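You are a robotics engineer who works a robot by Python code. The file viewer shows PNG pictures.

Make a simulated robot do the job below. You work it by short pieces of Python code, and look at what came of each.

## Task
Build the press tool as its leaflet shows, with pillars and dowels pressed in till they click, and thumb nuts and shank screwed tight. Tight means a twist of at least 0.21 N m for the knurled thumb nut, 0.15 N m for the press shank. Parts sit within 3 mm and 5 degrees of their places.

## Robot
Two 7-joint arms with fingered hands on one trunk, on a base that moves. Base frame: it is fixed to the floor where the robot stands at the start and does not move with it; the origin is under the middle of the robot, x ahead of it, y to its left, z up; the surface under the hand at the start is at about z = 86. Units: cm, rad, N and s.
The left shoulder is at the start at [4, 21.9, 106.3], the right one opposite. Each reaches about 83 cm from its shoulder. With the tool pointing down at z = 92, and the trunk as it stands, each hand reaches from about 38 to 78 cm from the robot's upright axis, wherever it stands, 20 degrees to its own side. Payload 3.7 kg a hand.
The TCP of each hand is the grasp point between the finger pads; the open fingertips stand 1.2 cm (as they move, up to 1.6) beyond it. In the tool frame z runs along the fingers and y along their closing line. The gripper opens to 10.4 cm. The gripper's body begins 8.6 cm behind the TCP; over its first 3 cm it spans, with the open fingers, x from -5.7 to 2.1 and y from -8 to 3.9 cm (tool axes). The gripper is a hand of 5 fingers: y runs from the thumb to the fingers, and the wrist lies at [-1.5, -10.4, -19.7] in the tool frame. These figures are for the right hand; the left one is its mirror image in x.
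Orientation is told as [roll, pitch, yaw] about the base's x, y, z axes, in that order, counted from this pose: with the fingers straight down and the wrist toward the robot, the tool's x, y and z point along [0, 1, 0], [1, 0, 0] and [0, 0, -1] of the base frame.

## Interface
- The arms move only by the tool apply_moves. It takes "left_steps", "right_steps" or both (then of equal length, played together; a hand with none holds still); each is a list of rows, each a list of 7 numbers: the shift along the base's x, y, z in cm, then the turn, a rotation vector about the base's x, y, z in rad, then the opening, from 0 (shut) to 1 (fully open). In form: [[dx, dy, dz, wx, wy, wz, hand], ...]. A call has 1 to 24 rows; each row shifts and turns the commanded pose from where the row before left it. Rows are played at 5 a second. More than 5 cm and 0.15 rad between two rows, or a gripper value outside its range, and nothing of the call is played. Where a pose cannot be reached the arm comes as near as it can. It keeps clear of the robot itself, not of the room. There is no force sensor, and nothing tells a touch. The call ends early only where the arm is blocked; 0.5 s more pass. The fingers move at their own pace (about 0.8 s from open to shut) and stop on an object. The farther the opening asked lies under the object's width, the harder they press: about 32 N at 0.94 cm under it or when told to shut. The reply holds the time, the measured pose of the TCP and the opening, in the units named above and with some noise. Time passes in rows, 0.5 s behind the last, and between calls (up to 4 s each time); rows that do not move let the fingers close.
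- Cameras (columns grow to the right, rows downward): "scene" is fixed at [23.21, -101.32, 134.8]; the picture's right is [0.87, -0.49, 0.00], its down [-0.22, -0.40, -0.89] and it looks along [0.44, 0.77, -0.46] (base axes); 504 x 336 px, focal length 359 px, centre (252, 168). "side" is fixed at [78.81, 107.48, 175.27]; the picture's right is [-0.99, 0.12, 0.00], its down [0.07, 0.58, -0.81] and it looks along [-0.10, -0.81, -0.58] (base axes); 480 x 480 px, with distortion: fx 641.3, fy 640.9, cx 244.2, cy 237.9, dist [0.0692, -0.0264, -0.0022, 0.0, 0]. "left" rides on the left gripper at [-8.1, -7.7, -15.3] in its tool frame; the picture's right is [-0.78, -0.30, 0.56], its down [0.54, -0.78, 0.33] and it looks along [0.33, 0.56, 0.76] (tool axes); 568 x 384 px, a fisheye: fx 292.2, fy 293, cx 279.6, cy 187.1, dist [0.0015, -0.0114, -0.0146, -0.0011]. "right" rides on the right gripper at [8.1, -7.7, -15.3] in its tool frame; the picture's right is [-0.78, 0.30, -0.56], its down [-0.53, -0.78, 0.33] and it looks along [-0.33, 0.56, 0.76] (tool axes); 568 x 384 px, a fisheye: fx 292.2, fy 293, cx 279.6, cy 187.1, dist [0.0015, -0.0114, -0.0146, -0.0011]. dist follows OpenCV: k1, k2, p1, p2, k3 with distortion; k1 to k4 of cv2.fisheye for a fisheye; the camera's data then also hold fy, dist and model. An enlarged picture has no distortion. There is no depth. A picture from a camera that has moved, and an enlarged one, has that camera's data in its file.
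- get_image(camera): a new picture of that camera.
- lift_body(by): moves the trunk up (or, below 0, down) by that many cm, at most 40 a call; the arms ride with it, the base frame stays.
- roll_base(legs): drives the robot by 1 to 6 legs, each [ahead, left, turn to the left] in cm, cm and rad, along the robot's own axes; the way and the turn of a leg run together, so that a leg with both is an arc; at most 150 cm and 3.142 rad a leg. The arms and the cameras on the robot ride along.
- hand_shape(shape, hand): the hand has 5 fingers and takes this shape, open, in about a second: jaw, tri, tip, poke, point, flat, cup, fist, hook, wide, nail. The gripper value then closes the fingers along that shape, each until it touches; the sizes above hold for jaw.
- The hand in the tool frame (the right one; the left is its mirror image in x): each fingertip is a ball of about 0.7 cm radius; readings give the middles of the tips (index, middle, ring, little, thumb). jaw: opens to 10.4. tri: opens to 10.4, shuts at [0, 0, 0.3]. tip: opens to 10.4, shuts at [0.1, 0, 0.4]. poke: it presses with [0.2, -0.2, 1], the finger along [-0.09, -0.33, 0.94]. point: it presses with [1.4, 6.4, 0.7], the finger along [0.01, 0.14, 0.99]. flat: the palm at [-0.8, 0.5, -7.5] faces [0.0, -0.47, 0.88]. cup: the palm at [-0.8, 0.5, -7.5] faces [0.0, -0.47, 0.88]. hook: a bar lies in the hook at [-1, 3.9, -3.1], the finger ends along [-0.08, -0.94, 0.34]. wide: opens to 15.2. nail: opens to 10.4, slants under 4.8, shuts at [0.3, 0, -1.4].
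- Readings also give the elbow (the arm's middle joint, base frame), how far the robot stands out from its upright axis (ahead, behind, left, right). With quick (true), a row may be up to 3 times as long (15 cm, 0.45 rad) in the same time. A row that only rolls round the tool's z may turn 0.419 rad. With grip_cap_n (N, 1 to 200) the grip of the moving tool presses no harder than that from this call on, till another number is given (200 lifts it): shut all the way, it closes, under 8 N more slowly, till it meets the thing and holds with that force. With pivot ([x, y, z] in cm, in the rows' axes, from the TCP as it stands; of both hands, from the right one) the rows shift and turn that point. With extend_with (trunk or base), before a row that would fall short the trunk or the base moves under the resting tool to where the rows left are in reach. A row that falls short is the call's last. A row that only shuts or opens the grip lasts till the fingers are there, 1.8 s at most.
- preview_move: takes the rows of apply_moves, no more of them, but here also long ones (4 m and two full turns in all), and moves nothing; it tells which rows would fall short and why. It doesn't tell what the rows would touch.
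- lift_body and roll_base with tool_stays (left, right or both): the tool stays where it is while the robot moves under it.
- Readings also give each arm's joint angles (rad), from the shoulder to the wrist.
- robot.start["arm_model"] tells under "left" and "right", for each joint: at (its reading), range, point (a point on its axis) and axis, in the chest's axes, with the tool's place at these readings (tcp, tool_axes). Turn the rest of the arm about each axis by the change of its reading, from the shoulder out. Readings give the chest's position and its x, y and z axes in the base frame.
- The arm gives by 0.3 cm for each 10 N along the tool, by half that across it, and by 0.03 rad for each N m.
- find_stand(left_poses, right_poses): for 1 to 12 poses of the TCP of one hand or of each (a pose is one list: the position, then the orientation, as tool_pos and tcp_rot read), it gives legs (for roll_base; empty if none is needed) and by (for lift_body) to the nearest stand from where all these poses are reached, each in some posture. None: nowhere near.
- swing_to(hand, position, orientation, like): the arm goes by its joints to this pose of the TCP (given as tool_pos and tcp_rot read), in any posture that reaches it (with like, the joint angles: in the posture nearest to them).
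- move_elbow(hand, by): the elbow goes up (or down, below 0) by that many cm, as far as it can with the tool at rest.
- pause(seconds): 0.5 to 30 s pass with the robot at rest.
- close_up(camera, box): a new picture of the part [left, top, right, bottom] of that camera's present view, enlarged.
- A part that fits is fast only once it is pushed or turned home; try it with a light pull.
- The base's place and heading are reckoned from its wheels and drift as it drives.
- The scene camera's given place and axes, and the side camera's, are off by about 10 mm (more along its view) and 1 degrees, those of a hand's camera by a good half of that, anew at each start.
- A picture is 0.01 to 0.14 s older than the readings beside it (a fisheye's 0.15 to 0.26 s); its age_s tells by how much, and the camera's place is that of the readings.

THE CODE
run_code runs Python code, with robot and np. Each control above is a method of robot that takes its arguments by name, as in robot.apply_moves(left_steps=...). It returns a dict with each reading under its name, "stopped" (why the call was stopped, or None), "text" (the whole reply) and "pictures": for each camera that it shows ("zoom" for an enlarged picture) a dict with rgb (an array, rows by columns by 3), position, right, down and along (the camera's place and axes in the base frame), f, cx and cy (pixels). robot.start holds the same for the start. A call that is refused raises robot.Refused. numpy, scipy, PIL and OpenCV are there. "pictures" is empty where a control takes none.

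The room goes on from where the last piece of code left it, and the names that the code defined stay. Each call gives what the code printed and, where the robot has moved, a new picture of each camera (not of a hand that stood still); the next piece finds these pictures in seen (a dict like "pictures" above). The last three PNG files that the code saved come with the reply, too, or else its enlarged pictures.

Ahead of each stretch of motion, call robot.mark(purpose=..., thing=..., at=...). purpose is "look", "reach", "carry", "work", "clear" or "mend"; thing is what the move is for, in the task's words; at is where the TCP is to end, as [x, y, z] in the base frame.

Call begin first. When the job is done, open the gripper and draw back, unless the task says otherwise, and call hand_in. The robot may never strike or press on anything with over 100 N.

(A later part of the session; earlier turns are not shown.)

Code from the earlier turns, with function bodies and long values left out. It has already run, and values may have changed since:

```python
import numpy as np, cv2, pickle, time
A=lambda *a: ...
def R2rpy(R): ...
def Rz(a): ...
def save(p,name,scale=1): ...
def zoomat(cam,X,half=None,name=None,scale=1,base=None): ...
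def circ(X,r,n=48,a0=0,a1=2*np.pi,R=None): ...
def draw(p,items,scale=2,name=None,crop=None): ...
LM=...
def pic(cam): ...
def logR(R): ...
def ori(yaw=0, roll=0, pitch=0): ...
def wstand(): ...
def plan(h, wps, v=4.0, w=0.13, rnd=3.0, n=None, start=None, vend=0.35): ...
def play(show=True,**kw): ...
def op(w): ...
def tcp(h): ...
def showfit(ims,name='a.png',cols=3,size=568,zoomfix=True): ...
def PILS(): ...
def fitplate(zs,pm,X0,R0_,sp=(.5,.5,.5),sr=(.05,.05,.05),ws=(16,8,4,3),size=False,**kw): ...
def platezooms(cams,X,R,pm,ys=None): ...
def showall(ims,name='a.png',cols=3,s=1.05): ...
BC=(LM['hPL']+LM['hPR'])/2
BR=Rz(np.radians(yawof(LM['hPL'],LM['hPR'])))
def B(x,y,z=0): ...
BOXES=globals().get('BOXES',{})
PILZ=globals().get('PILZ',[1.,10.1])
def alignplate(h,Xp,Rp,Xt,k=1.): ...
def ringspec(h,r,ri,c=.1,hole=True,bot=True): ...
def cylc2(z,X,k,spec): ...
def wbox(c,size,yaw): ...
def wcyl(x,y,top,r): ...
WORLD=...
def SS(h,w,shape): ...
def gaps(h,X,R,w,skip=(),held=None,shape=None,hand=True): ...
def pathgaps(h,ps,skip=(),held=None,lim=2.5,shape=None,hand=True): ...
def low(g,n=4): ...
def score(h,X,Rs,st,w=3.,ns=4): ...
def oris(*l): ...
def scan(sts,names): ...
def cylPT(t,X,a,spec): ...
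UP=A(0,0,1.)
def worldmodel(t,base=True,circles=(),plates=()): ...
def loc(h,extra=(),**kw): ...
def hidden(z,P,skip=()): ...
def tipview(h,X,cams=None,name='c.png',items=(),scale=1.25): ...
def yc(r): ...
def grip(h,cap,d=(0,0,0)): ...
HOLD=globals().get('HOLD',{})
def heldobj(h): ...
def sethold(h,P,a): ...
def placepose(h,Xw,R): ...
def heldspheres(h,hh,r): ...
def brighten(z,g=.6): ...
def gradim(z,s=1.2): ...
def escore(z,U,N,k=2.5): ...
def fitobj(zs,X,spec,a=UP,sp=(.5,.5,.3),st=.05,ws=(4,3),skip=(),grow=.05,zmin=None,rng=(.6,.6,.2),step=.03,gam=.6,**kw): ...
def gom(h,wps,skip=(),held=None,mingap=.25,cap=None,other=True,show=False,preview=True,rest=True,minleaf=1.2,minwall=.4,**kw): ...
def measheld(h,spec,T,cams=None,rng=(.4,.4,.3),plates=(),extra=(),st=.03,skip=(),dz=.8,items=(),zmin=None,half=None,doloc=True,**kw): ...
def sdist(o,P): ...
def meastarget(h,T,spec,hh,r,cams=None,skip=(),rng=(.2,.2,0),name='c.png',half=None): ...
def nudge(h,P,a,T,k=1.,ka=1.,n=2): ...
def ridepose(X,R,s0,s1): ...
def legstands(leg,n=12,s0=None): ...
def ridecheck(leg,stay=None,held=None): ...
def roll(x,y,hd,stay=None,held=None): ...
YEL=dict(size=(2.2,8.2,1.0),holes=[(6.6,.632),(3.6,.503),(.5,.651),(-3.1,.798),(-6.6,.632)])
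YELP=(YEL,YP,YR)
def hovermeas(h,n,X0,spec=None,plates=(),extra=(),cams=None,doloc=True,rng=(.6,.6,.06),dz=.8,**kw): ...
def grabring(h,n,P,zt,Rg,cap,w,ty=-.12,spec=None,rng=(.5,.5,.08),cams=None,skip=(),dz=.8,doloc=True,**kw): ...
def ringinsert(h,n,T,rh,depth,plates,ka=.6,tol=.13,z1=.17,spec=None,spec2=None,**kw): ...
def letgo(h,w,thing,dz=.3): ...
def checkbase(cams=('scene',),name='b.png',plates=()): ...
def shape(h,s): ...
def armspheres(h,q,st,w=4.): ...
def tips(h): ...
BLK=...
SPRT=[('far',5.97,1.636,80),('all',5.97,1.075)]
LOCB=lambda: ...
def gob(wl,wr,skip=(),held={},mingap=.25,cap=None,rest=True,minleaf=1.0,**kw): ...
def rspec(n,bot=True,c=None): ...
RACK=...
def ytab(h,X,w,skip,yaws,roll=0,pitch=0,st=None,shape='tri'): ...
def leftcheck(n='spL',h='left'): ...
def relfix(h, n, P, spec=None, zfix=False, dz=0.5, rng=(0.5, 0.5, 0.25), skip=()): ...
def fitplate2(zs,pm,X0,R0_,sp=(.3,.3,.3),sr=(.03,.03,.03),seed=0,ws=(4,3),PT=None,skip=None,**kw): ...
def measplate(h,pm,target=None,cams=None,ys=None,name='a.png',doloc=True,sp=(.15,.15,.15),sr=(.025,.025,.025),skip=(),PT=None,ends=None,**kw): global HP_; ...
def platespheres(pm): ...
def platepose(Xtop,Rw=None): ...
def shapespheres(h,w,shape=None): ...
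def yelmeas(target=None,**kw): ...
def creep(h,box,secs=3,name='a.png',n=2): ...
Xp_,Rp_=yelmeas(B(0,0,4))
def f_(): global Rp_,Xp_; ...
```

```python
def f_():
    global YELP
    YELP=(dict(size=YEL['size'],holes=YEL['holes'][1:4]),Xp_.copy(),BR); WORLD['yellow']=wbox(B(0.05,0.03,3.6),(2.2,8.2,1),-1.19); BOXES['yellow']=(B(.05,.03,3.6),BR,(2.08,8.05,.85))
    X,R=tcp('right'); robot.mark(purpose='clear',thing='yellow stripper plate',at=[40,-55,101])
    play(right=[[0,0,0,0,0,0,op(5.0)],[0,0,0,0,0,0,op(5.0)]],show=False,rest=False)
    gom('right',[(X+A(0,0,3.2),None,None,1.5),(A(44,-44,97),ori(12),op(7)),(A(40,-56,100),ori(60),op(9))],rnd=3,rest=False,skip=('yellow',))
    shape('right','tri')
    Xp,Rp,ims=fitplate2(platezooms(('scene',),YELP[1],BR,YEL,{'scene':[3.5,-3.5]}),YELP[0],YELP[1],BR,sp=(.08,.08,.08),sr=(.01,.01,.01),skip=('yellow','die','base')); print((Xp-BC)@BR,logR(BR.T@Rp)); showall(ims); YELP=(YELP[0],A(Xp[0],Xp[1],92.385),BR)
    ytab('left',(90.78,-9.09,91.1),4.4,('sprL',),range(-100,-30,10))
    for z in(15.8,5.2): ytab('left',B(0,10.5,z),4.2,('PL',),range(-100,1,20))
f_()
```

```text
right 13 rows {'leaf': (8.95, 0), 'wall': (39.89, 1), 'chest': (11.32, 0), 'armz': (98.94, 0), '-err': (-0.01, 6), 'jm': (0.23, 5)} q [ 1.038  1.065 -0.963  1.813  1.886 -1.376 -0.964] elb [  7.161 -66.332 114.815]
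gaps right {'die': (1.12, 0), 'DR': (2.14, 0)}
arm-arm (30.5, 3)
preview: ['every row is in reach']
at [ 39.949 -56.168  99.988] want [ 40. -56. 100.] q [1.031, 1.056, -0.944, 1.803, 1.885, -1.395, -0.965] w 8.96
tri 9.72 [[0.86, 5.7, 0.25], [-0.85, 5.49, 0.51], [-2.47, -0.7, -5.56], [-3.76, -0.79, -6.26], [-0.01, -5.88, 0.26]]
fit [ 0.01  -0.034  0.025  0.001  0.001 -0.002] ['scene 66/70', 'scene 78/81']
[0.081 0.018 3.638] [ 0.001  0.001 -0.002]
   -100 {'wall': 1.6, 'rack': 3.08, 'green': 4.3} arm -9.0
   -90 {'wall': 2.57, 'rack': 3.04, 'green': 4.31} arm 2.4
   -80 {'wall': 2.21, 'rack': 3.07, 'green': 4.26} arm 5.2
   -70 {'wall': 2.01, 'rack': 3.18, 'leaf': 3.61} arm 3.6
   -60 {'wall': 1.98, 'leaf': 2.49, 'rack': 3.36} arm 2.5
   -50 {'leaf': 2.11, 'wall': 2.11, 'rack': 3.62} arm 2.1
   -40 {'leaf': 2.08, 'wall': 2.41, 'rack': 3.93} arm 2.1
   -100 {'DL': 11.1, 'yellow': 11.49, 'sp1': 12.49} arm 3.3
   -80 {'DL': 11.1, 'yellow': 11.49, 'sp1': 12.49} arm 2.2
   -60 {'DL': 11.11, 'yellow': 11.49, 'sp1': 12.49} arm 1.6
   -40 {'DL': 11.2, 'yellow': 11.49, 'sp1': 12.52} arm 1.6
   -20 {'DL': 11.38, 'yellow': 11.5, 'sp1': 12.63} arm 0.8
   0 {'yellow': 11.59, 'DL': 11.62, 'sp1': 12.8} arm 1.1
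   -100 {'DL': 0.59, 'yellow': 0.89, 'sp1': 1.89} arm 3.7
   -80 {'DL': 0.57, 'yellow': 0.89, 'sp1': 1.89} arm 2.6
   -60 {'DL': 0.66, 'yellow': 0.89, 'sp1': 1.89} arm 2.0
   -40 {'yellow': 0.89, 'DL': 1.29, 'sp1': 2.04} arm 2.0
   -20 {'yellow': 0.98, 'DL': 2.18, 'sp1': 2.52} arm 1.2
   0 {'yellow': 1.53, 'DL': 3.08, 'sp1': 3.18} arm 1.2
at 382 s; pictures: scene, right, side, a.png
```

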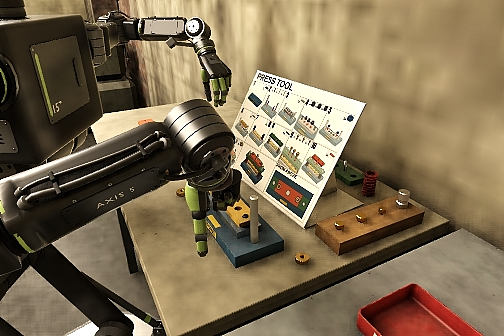

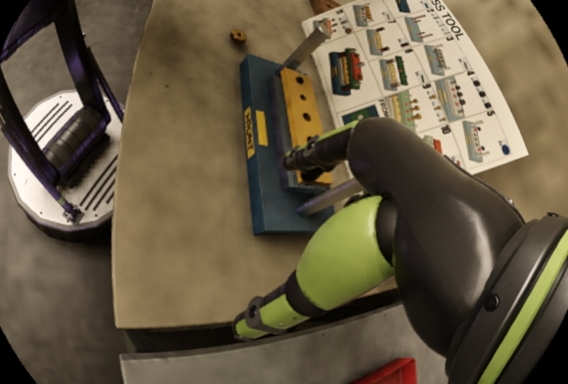

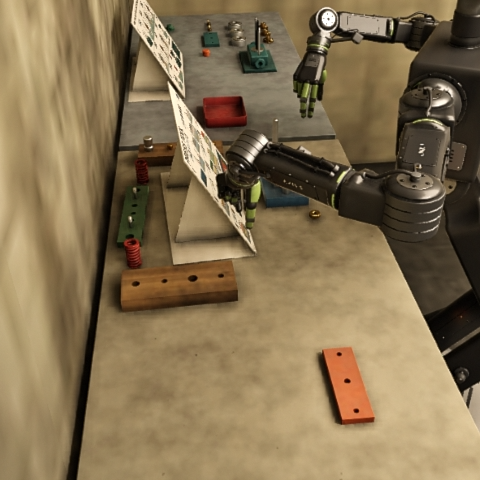

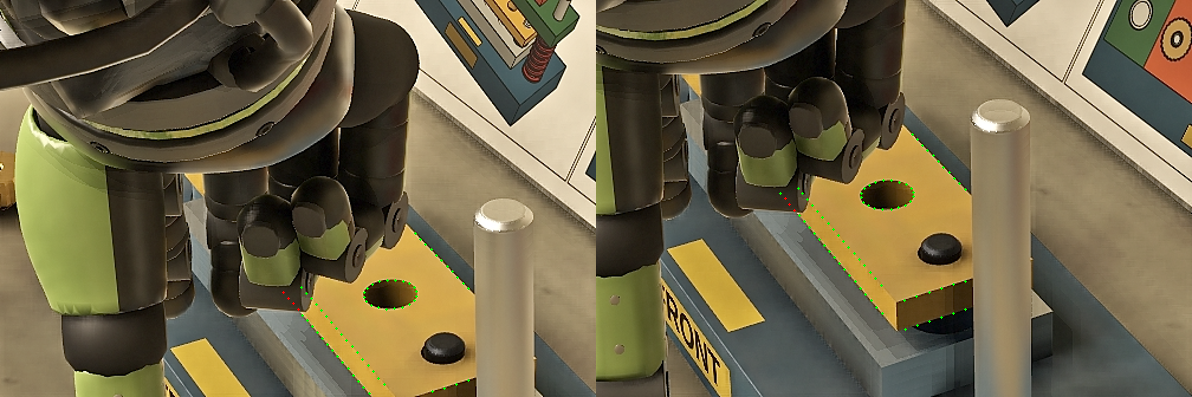

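```python
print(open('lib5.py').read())
print({k:(v[0],v[1],*v[2:]) if v[0]=='cyl' else (v[0],v[1],v[3]) for k,v in WORLD.items()})
print('SPRT',SPRT); print('BOXES',BOXES.keys(),'PILZ',PILZ); print('YEL',YEL); print('BLK',BLK); print('RACK',RACK)
import types
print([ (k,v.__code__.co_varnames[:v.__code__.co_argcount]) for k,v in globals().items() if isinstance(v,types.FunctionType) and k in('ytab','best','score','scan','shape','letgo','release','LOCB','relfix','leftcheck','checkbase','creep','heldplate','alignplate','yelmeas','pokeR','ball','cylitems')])
for c in('scene','side','left'): save(pic(c),c+'.png',1.6)
```

```text
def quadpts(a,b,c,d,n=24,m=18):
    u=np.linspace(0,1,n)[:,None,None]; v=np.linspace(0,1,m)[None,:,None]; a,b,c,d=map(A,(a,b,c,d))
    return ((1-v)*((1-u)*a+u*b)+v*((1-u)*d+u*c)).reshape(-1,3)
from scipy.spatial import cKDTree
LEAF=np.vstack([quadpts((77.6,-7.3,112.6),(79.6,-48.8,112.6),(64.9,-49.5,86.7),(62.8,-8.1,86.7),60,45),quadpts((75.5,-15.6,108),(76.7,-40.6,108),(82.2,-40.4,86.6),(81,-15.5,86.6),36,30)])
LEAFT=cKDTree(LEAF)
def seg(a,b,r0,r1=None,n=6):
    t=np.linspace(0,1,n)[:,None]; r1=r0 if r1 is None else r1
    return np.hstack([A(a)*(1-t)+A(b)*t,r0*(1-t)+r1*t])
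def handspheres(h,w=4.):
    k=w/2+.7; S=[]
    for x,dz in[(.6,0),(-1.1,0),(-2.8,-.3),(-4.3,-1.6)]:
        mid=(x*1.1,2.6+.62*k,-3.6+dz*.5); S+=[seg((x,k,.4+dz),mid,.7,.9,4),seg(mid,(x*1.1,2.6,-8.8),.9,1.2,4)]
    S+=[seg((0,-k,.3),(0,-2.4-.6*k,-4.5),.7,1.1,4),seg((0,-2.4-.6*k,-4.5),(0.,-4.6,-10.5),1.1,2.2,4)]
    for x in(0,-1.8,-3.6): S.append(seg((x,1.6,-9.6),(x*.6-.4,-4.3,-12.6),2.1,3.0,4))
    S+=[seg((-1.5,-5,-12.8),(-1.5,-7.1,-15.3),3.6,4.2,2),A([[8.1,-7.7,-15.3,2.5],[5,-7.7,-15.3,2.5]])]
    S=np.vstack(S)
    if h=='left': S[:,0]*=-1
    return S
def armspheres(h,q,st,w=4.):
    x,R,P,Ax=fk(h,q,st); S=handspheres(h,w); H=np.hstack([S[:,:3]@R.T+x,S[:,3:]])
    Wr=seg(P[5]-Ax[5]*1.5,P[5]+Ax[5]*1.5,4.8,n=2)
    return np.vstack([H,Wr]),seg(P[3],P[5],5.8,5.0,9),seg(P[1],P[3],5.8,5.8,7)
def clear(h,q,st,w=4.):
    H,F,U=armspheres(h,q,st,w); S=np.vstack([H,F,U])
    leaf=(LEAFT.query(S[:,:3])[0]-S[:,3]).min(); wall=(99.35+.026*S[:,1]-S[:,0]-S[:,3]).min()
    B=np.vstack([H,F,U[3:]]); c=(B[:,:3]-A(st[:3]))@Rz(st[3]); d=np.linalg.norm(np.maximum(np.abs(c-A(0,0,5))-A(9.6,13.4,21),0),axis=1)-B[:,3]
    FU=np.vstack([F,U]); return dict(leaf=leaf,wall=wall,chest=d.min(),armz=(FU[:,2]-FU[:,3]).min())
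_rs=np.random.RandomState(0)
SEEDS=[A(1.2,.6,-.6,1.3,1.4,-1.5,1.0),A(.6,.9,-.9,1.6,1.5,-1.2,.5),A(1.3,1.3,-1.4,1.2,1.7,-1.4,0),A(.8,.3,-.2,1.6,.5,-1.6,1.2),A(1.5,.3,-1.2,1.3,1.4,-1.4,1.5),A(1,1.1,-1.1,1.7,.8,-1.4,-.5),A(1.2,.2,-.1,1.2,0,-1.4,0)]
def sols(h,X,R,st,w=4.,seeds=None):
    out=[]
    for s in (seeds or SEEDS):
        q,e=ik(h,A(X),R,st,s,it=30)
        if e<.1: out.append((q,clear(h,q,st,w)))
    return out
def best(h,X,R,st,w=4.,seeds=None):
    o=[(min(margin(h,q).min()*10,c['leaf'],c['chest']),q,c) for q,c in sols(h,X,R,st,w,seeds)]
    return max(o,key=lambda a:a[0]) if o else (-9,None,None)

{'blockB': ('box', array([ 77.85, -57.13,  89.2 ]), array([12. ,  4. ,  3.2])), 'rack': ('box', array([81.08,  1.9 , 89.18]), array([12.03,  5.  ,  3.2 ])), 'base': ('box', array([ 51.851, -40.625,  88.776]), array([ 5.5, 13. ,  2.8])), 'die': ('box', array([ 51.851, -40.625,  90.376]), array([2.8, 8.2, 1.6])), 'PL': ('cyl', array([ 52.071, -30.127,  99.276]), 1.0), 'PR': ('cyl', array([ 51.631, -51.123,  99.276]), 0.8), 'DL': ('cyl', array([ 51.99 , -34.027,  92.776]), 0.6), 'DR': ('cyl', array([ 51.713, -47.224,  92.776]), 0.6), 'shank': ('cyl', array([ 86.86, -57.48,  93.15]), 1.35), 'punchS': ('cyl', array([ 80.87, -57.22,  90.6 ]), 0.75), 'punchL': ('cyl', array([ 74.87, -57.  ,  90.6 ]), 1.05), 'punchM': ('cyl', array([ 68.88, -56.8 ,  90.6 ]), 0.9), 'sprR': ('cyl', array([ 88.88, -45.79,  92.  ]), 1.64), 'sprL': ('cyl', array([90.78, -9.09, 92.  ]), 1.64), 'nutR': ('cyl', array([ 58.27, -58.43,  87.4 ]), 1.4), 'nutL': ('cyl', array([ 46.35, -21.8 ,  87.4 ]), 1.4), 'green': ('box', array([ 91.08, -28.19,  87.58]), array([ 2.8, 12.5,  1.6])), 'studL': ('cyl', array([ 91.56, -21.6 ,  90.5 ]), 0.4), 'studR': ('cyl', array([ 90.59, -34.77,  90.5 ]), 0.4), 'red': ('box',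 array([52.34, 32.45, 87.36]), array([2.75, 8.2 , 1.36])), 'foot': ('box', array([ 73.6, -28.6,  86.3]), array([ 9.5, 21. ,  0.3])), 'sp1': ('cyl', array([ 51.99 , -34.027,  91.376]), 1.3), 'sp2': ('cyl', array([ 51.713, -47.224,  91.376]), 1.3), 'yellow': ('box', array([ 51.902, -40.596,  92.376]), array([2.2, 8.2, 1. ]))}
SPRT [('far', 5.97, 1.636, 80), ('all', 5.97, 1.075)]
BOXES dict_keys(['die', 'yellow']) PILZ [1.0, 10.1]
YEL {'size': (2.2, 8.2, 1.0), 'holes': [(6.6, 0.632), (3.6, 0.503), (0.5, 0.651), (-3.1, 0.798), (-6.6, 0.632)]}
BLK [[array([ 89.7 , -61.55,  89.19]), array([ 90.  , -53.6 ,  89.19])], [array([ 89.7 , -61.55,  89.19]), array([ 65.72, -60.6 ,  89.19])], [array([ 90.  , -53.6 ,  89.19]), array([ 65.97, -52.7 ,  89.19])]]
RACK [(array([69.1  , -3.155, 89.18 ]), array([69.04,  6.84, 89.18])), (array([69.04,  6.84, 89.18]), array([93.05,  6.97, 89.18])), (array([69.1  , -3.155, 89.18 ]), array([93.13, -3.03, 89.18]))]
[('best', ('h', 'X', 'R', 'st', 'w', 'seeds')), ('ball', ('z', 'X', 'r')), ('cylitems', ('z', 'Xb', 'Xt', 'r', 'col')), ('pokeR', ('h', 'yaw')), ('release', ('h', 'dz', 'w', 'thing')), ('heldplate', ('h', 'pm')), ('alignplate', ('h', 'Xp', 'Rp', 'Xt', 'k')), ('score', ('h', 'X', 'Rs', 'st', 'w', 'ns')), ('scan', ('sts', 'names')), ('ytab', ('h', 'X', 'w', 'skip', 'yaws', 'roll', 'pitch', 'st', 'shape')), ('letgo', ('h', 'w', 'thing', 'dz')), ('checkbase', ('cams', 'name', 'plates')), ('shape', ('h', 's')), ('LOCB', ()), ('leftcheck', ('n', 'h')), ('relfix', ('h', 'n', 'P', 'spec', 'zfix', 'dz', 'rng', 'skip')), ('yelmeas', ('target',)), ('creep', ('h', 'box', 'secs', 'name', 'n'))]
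at 386 s; pictures: scene.png, side.png, left.png
```

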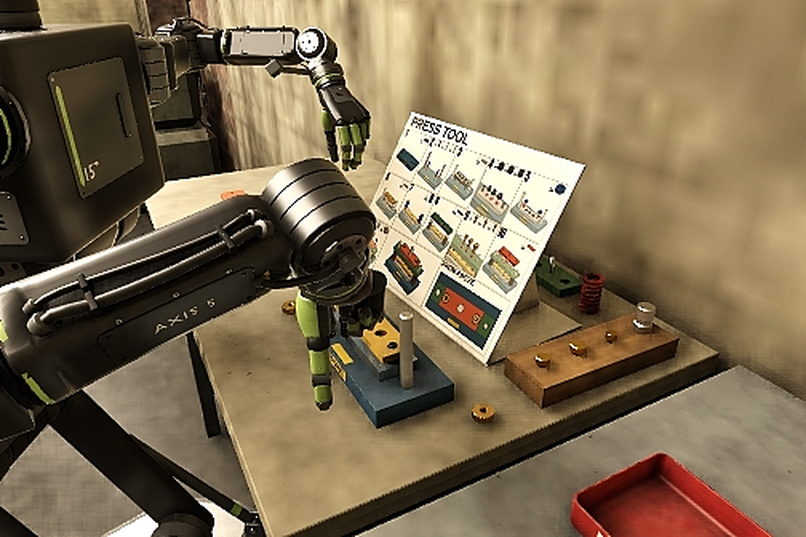

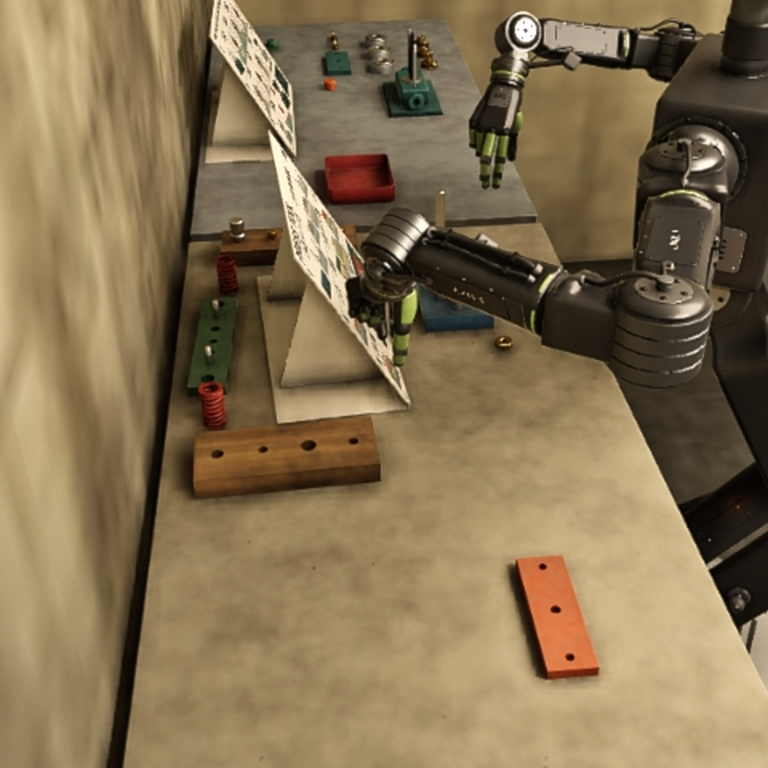

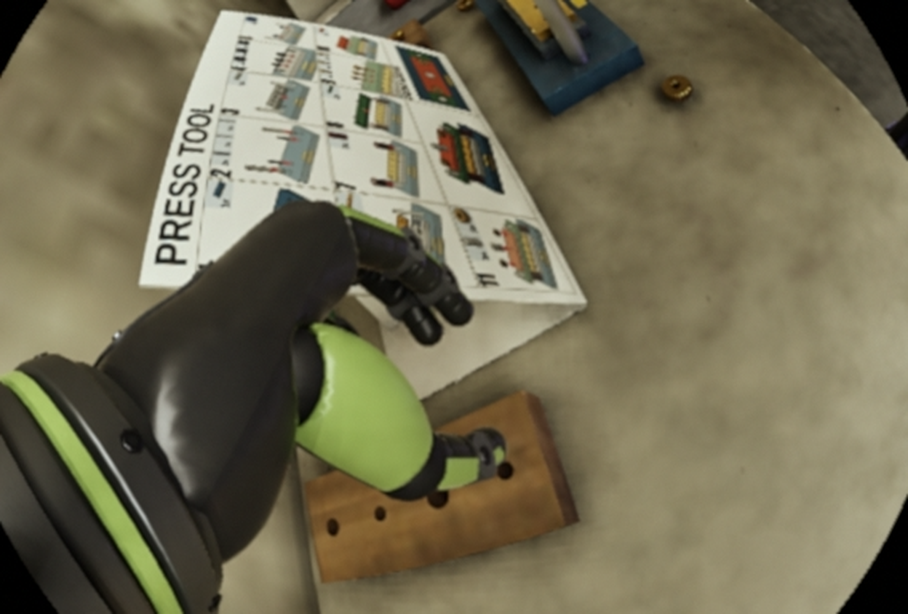

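```python
print(wstand(), np.degrees(wstand()[3])); print(tcp('left')[0], np.degrees(R2rpy(tcp('left')[1])))
ytab('left',A(90.78,-9.09,91.45),4.6,('sprL',),range(-110,-30,10))
print()
ytab('left',B(0,10.5,11+5.4),3.3,(),range(-130,-30,15))
ytab('left',B(0,10.5,5.4),3.3,('PL',),range(-130,-30,15))
z=zoomat('side',A(90.78,-9.09,89)); draw(z,[('loop',circ(A(90.78,-9.09,91.97),1.636)),('loop',circ(A(90.78,-9.09,86),1.636))],1.6,'a.png')
```

```text
[ 17.173 -14.931 122.24   -0.565] -32.37103023805664
[ 66.097   0.05  103.123] [ -0.001  -0.02  -85.029]
   -110 {'wall': 0.46, 'rack': 3.31, 'green': 4.45} arm -9.0
   -100 {'wall': 1.6, 'rack': 3.2, 'green': 4.48} arm -9.0
   -90 {'wall': 2.57, 'rack': 3.16, 'green': 4.5} arm 2.7
   -80 {'wall': 2.21, 'rack': 3.19, 'green': 4.45} arm 5.0
   -70 {'wall': 2.01, 'rack': 3.3, 'leaf': 3.45} arm 3.4
   -60 {'wall': 1.98, 'leaf': 2.32, 'rack': 3.47} arm 2.3
   -50 {'leaf': 1.95, 'wall': 2.11, 'rack': 3.72} arm 1.9
   -40 {'leaf': 1.91, 'wall': 2.41, 'rack': 4.04} arm 1.9

   -130 {'PL': 5.38, 'DL': 11.74, 'yellow': 12.09} arm 5.5
   -115 {'PL': 5.38, 'DL': 11.72, 'yellow': 12.09} arm 4.4
   -100 {'PL': 5.38, 'DL': 11.72, 'yellow': 12.09} arm 3.3
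   -85 {'PL': 5.38, 'DL': 11.73, 'yellow': 12.09} arm 2.5
   -70 {'PL': 5.38, 'DL': 11.72, 'yellow': 12.09} arm 1.9
   -55 {'PL': 5.38, 'DL': 11.73, 'yellow': 12.09} arm 1.6
   -40 {'PL': 5.38, 'DL': 11.79, 'yellow': 12.09} arm 1.6
   -130 {'DL': 1.08, 'yellow': 1.09, 'sp1': 2.12} arm 5.8
   -115 {'DL': 0.91, 'yellow': 1.09, 'sp1': 2.09} arm 4.7
   -100 {'DL': 0.98, 'yellow': 1.09, 'sp1': 2.1} arm 3.7
   -85 {'DL': 1.01, 'yellow': 1.09, 'sp1': 2.11} arm 2.8
   -70 {'DL': 0.9, 'yellow': 1.09, 'sp1': 2.09} arm 2.2
   -55 {'DL': 1.03, 'yellow': 1.09, 'sp1': 2.11} arm 1.9
   -40 {'yellow': 1.09, 'DL': 1.4, 'sp1': 2.22} arm 2.0
at 388 s; pictures: a.png
```

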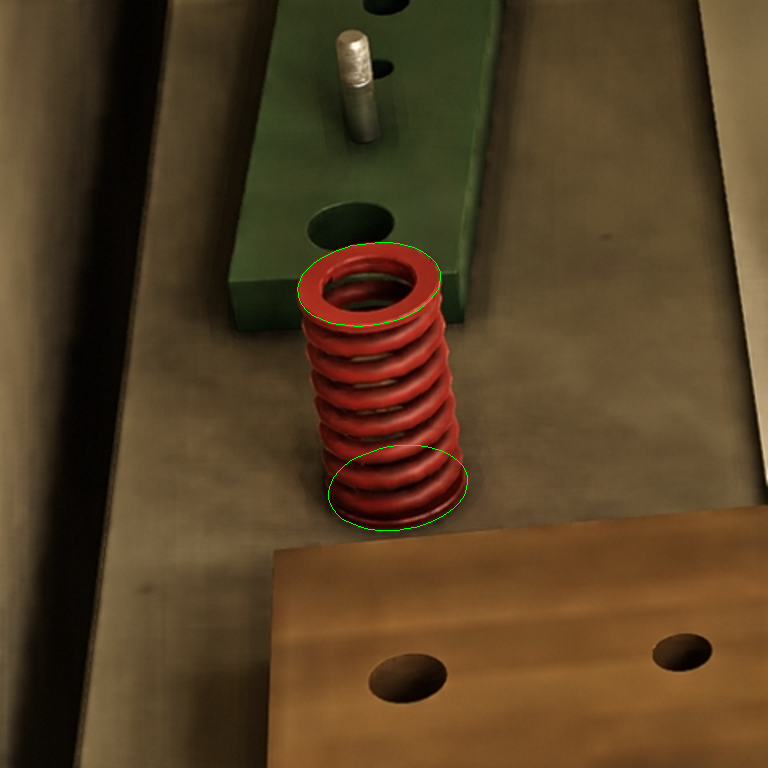

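```python
SL=A(90.78,-9.09,86.0); Rg=ori(-80)
robot.mark(purpose='reach',thing='left red spring',at=[90.8,-9.1,91.3])
Xh=SL+A(0,0,7.4)-Rg@A(0,-.15,0)
gom('left',[(A(80,-1,100),Rg,op(4.5)),(Xh+A(0,1,3),Rg,op(4.5)),(Xh,Rg,op(4.5),1.5)],rnd=5)
save(pic('left'),'a.png',1.8)
```

```text
left 11 rows {'leaf': (2.1, 3), 'wall': (2.18, 11), 'chest': (15.04, 11), 'armz': (108.13, 11), '-err': (-0.02, 8), 'jm': (0.48, 0)} q [ 1.367  0.876 -1.515  0.676  2.178 -1.122 -1.227] elb [ 62.739   9.658 117.92 ]
gaps left {'sprL': (0.9, 11), 'leaf': (2.1, 3), 'wall': (2.18, 11)}
arm-arm (32.2, 0)
preview: ['every row is in reach']
at [90.725 -9.32  93.604] want [90.806 -9.238 93.4  ] q [1.36, 0.887, -1.475, 0.681, 2.152, -1.14, -1.222] w 4.51
at 394 s; pictures: scene, left, side, a.png
```

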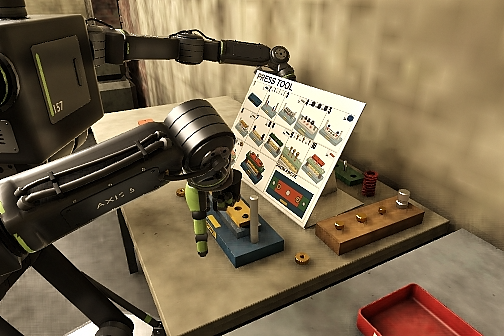

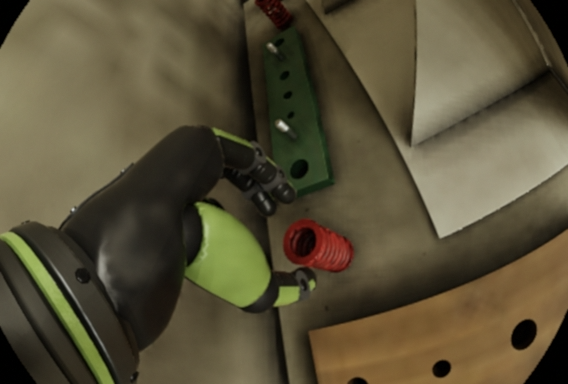

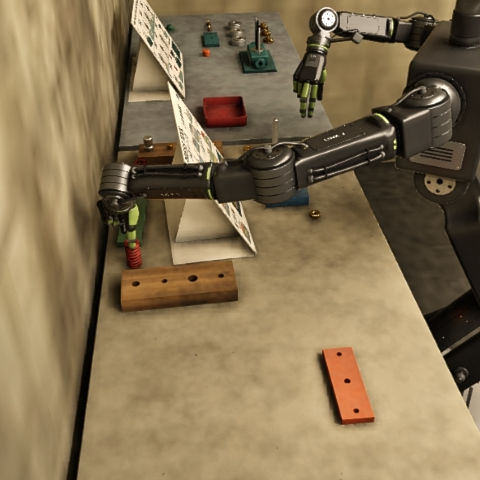

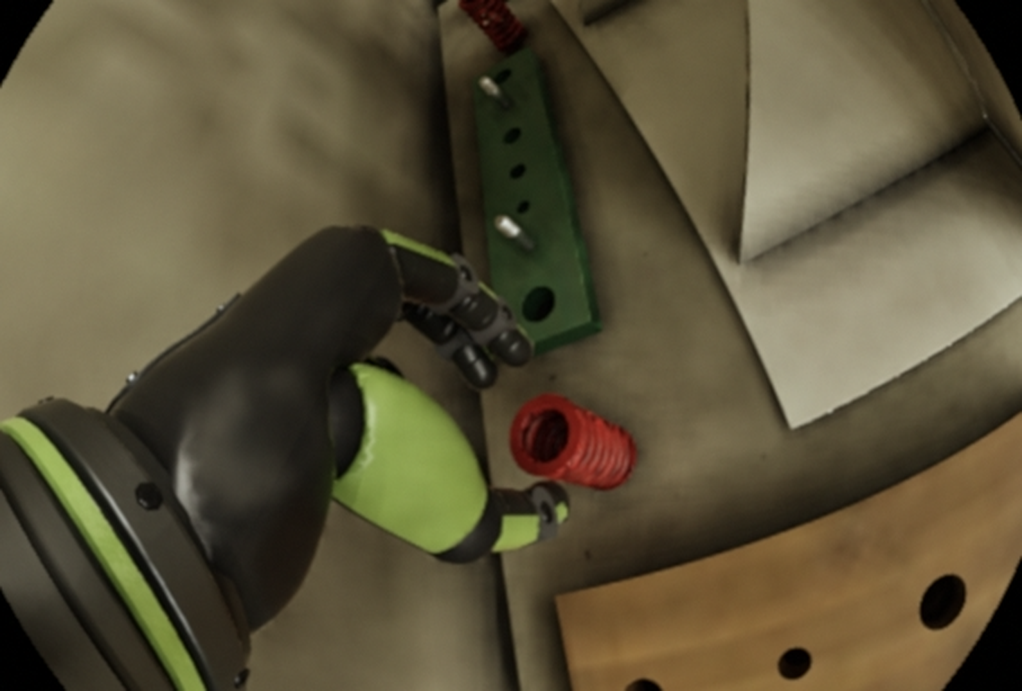

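```python
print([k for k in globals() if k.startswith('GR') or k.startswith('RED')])
GRN=dict(size=(2.8,12.5,1.6),holes=[(10.5,1.03),(3.6,.43),(.5,.58),(-3.1,.73),(-10.5,.83)])
GX=A(91.08,-28.19,87.58); GR_=Rz(np.radians(-4.22)); GRNP=(GRN,GX,GR_)
SPR=[('all',5.97,1.62),('all',5.97,1.075),('bot',0,1.63,.03,55),('sil',.3,5.7,1.6)]
print(LM.get('rk1'),LM.get('rk2'),LM.get('rk3'))
loc('left',base=False,plates=[GRNP],extra=[RACK,(SL,SPR[:2])],circles=[k for k in('rk1','rk2','rk3') if k in LM],boxes=[(A(81.08,1.9,89.18),Rz(.008),(11.8,4.8,3.0))][:0])
P=hovermeas('left','sprL',SL,spec=SPR,cams=('left','side'),doloc=False,dz=3.5)
```

```text
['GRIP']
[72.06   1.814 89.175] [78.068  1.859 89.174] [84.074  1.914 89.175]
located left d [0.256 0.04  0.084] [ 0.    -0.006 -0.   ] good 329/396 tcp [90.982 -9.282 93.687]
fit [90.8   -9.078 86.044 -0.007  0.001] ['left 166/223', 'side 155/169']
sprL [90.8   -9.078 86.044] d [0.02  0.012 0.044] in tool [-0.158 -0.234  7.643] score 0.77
at 402 s; pictures: b.png, a.png
```

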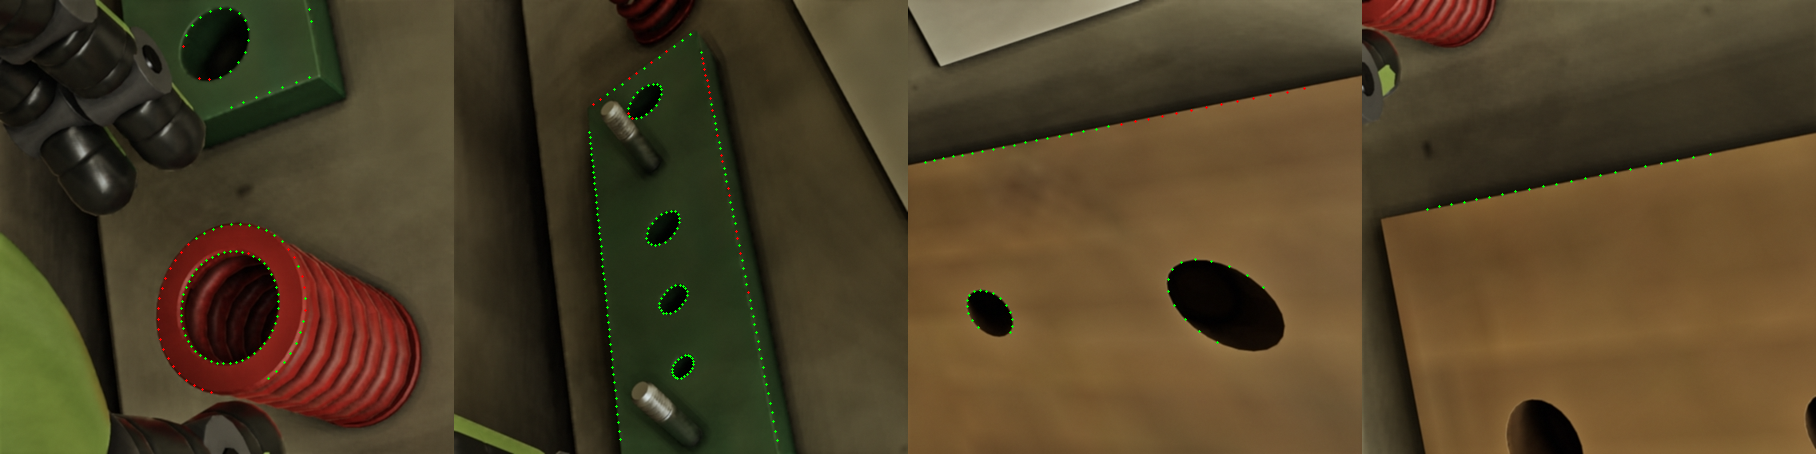

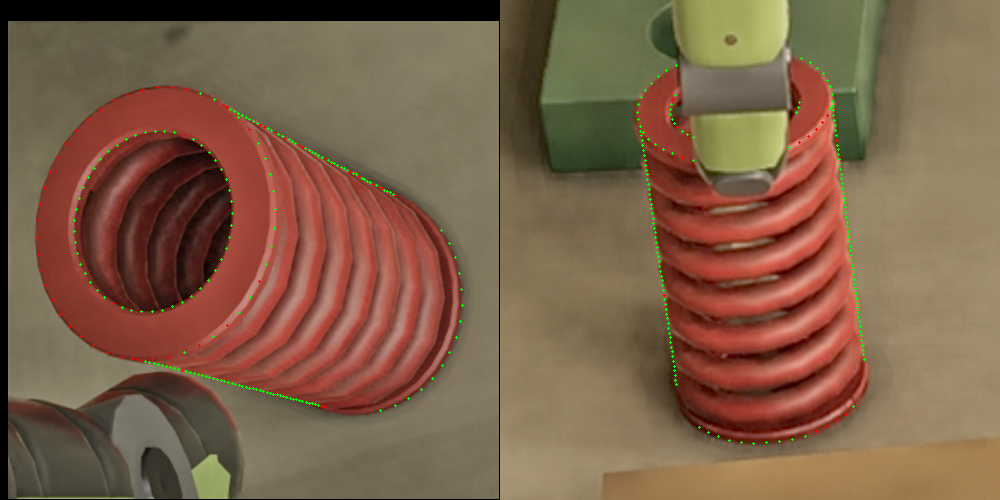

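```python
PS=P.copy()
zs=platezooms(('left','side'),GX,GR_,GRN,{'left':[8,-2],'side':[7,-4]})
Xp,Rp,ims=fitplate(zs,GRN,GX,GR_,sp=(.2,.2,.03),sr=(.002,.002,.02),ws=(6,4,3),size=True); showall(ims,'a.png',cols=2,s=1.4); print(Xp,np.degrees(logR(Rp)))
STUD=[('sil',.1,2.7,.4),('all',2.9,.33)]
for y in(6.6,-6.6):
    X=Xp+Rp@A(0,y,0); zs=[zoomat(c,X+1.5*UP) for c in('left','side','scene')[:2 if y>0 else 3]]; Q,a,ims=fitobj(zs,X,STUD,sp=(.2,.2,.1),st=.003,rng=(.2,.2,.2),skip=('studL','studR','green')); print((Q-Xp)@Rp)
showfit(ims,'b.png',size=450)
```

```text
fit [ 91.118 -28.166  87.588   0.     -0.006   0.      2.743  12.624   1.507] ['left 151/312', 'left 216/312', 'side 107/113', 'side 97/113']
[ 91.118 -28.166  87.588] [ 0.039 -0.339 -4.22 ]
fit [ 91.845 -22.15   87.175   0.     -0.002] ['left 70/102']
[ 0.28   6.053 -0.421]
fit [ 90.593 -34.775  87.691   0.004  -0.001] ['left 72/102', 'scene 99/102']
[-0.037 -6.63   0.109]
at 414 s; pictures: a.png, b.png
```

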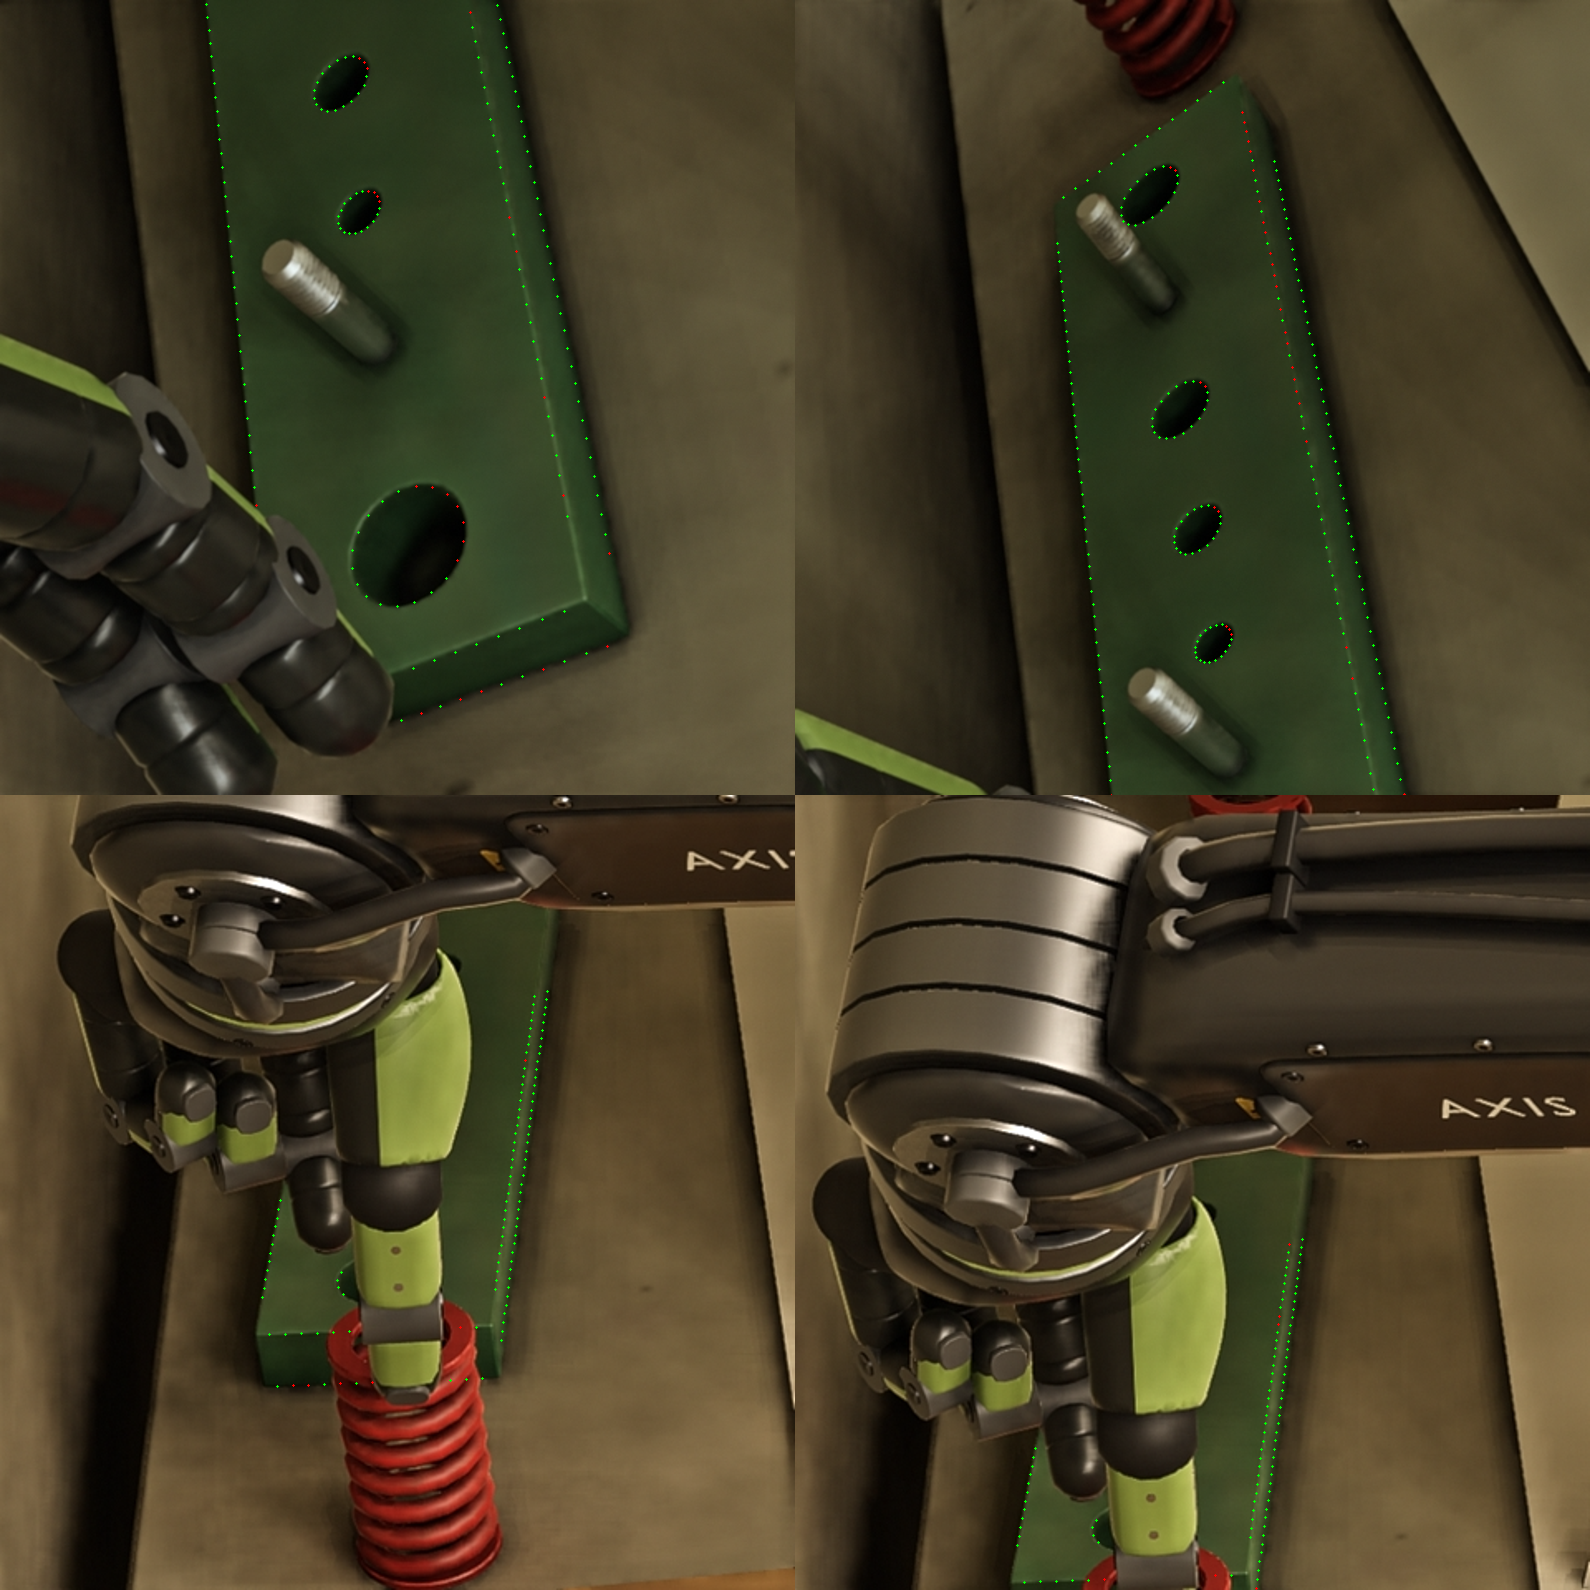

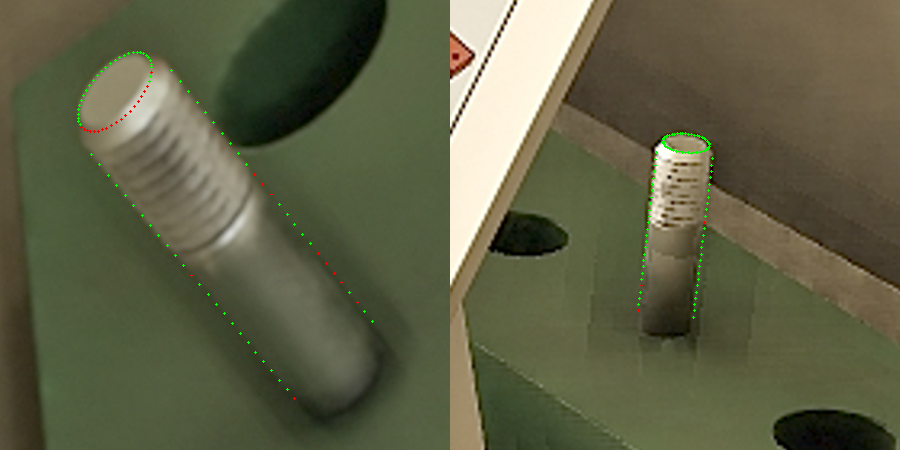

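```python
GRN['size']=(2.77,12.6,1.6); GX=A(91.11,-28.17,87.6); GRNP=(GRN,GX,GR_)
SPR=[('all',6.,1.63),('all',6.,1.075),('bot',0,1.64,.03,55),('sil',.3,5.7,1.6)]
PS[2]=86.; PS[:2]=A(90.78,-9.08)
grabring('left','sprL',PS,5.25,Rg,12,4.5,ty=-.22,spec=SPR,cams=('left','side'),dz=3.5,base=False,plates=[GRNP],extra=[RACK],circles=['rk1','rk2','rk3'],rng=(.3,.3,.08))
```

```text
gaps left {'sprL': (0.4, 3)}
w 2.33 [[-0.77, 1.68, 0.42], [0.88, 1.96, 0.39], [2.56, -0.62, -6.41], [3.6, -0.69, -6.88], [-0.07, -2.18, 0.28]]
located left d [ 0.228  0.078 -0.108] [-0.     0.003 -0.003] good 268/303 tcp [90.823 -9.275 91.136]
fit [90.867 -9.006 86.089  0.012 -0.009] ['left 110/171', 'side 141/156']
moved [0.087 0.074 0.089] tilt [ 0.012 -0.009] score 0.70
held {'p': array([ 0.121, -0.259,  5.046]), 'a': array([ 0.004,  0.011, -1.   ])}
at 426 s; pictures: scene, left, side, b.png, a.png
```

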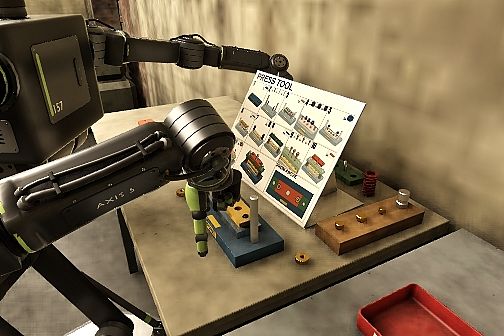

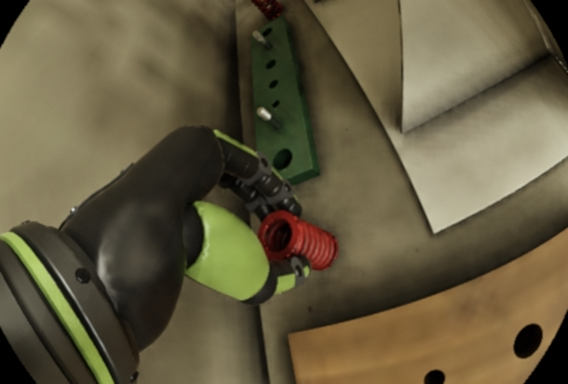

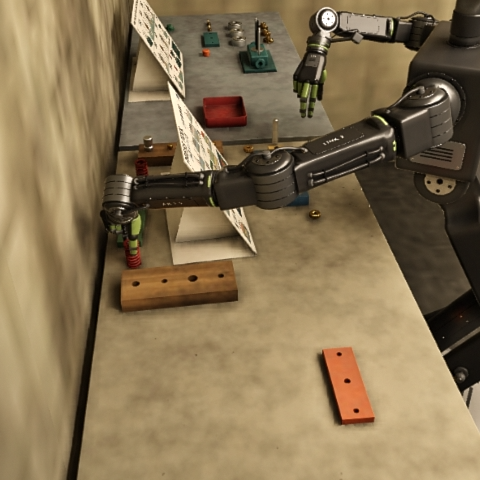

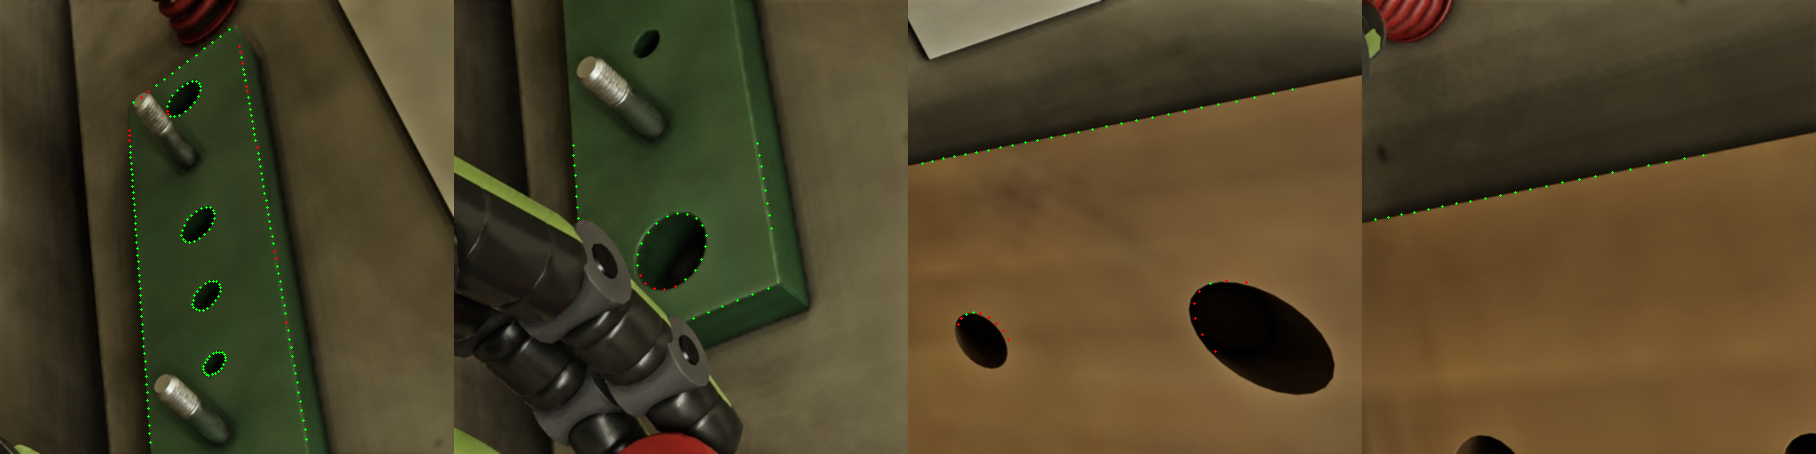

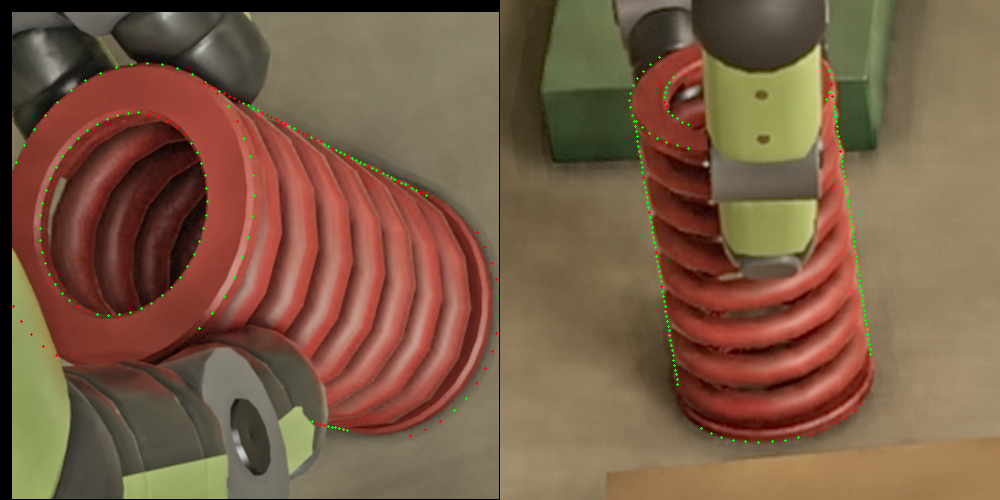

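```python
WORLD.pop('sprL',None)
TPL=B(0,10.5,10.5)
robot.mark(purpose='carry',thing='left red spring',at=[52.1,-30.1,94.0])
X,R=tcp('left'); H0=dict(HOLD['left'])
gom('left',[(X+A(0,0,1.5),None,None,1.),(X+A(-.6,1.,4.6),None,None,1.5)],held=heldspheres('left',6,1.65),rnd=2)
SPRH=[('all',6.,1.63),('all',6.,1.075),('bot',0,1.62,.03,55),('sil',.3,5.7,1.6)]
P,a=measheld('left',SPRH,A(0,0,0),cams=('left','side'),dz=3.2,half=48,doloc=False,rng=(.3,.3,.3)); print(H0)
```

```text
left 5 rows {'leaf': (3.95, 5), 'wall': (2.11, 1), 'chest': (14.83, 0), 'armz': (105.85, 0), '-err': (-0.02, 0), 'jm': (0.6, 0)} q [ 1.386  0.95  -1.471  0.781  2.123 -1.154 -1.164] elb [ 62.392  11.601 118.763]
gaps left {'bench': (0.07, 0), 'wall': (2.11, 0)}
arm-arm (32.2, 0)
preview: ['every row is in reach']
at [90.094 -8.301 95.443] want [90.223 -8.275 95.736] q [1.395, 0.956, -1.503, 0.787, 2.149, -1.136, -1.175] w 2.31
fit [90.489 -8.285 90.229 -0.006 -0.01 ] ['left 72/171', 'side 140/147']
held {'p': array([0.412, 0.058, 5.212]), 'a': array([-0.011,  0.008, -1.   ])}
off [90.489 -8.285 90.229] tilt [-0.006 -0.01 ] score 0.58
{'p': array([ 0.121, -0.259,  5.046]), 'a': array([ 0.004,  0.011, -1.   ])}
at 433 s; pictures: scene, left, side, a.png
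```

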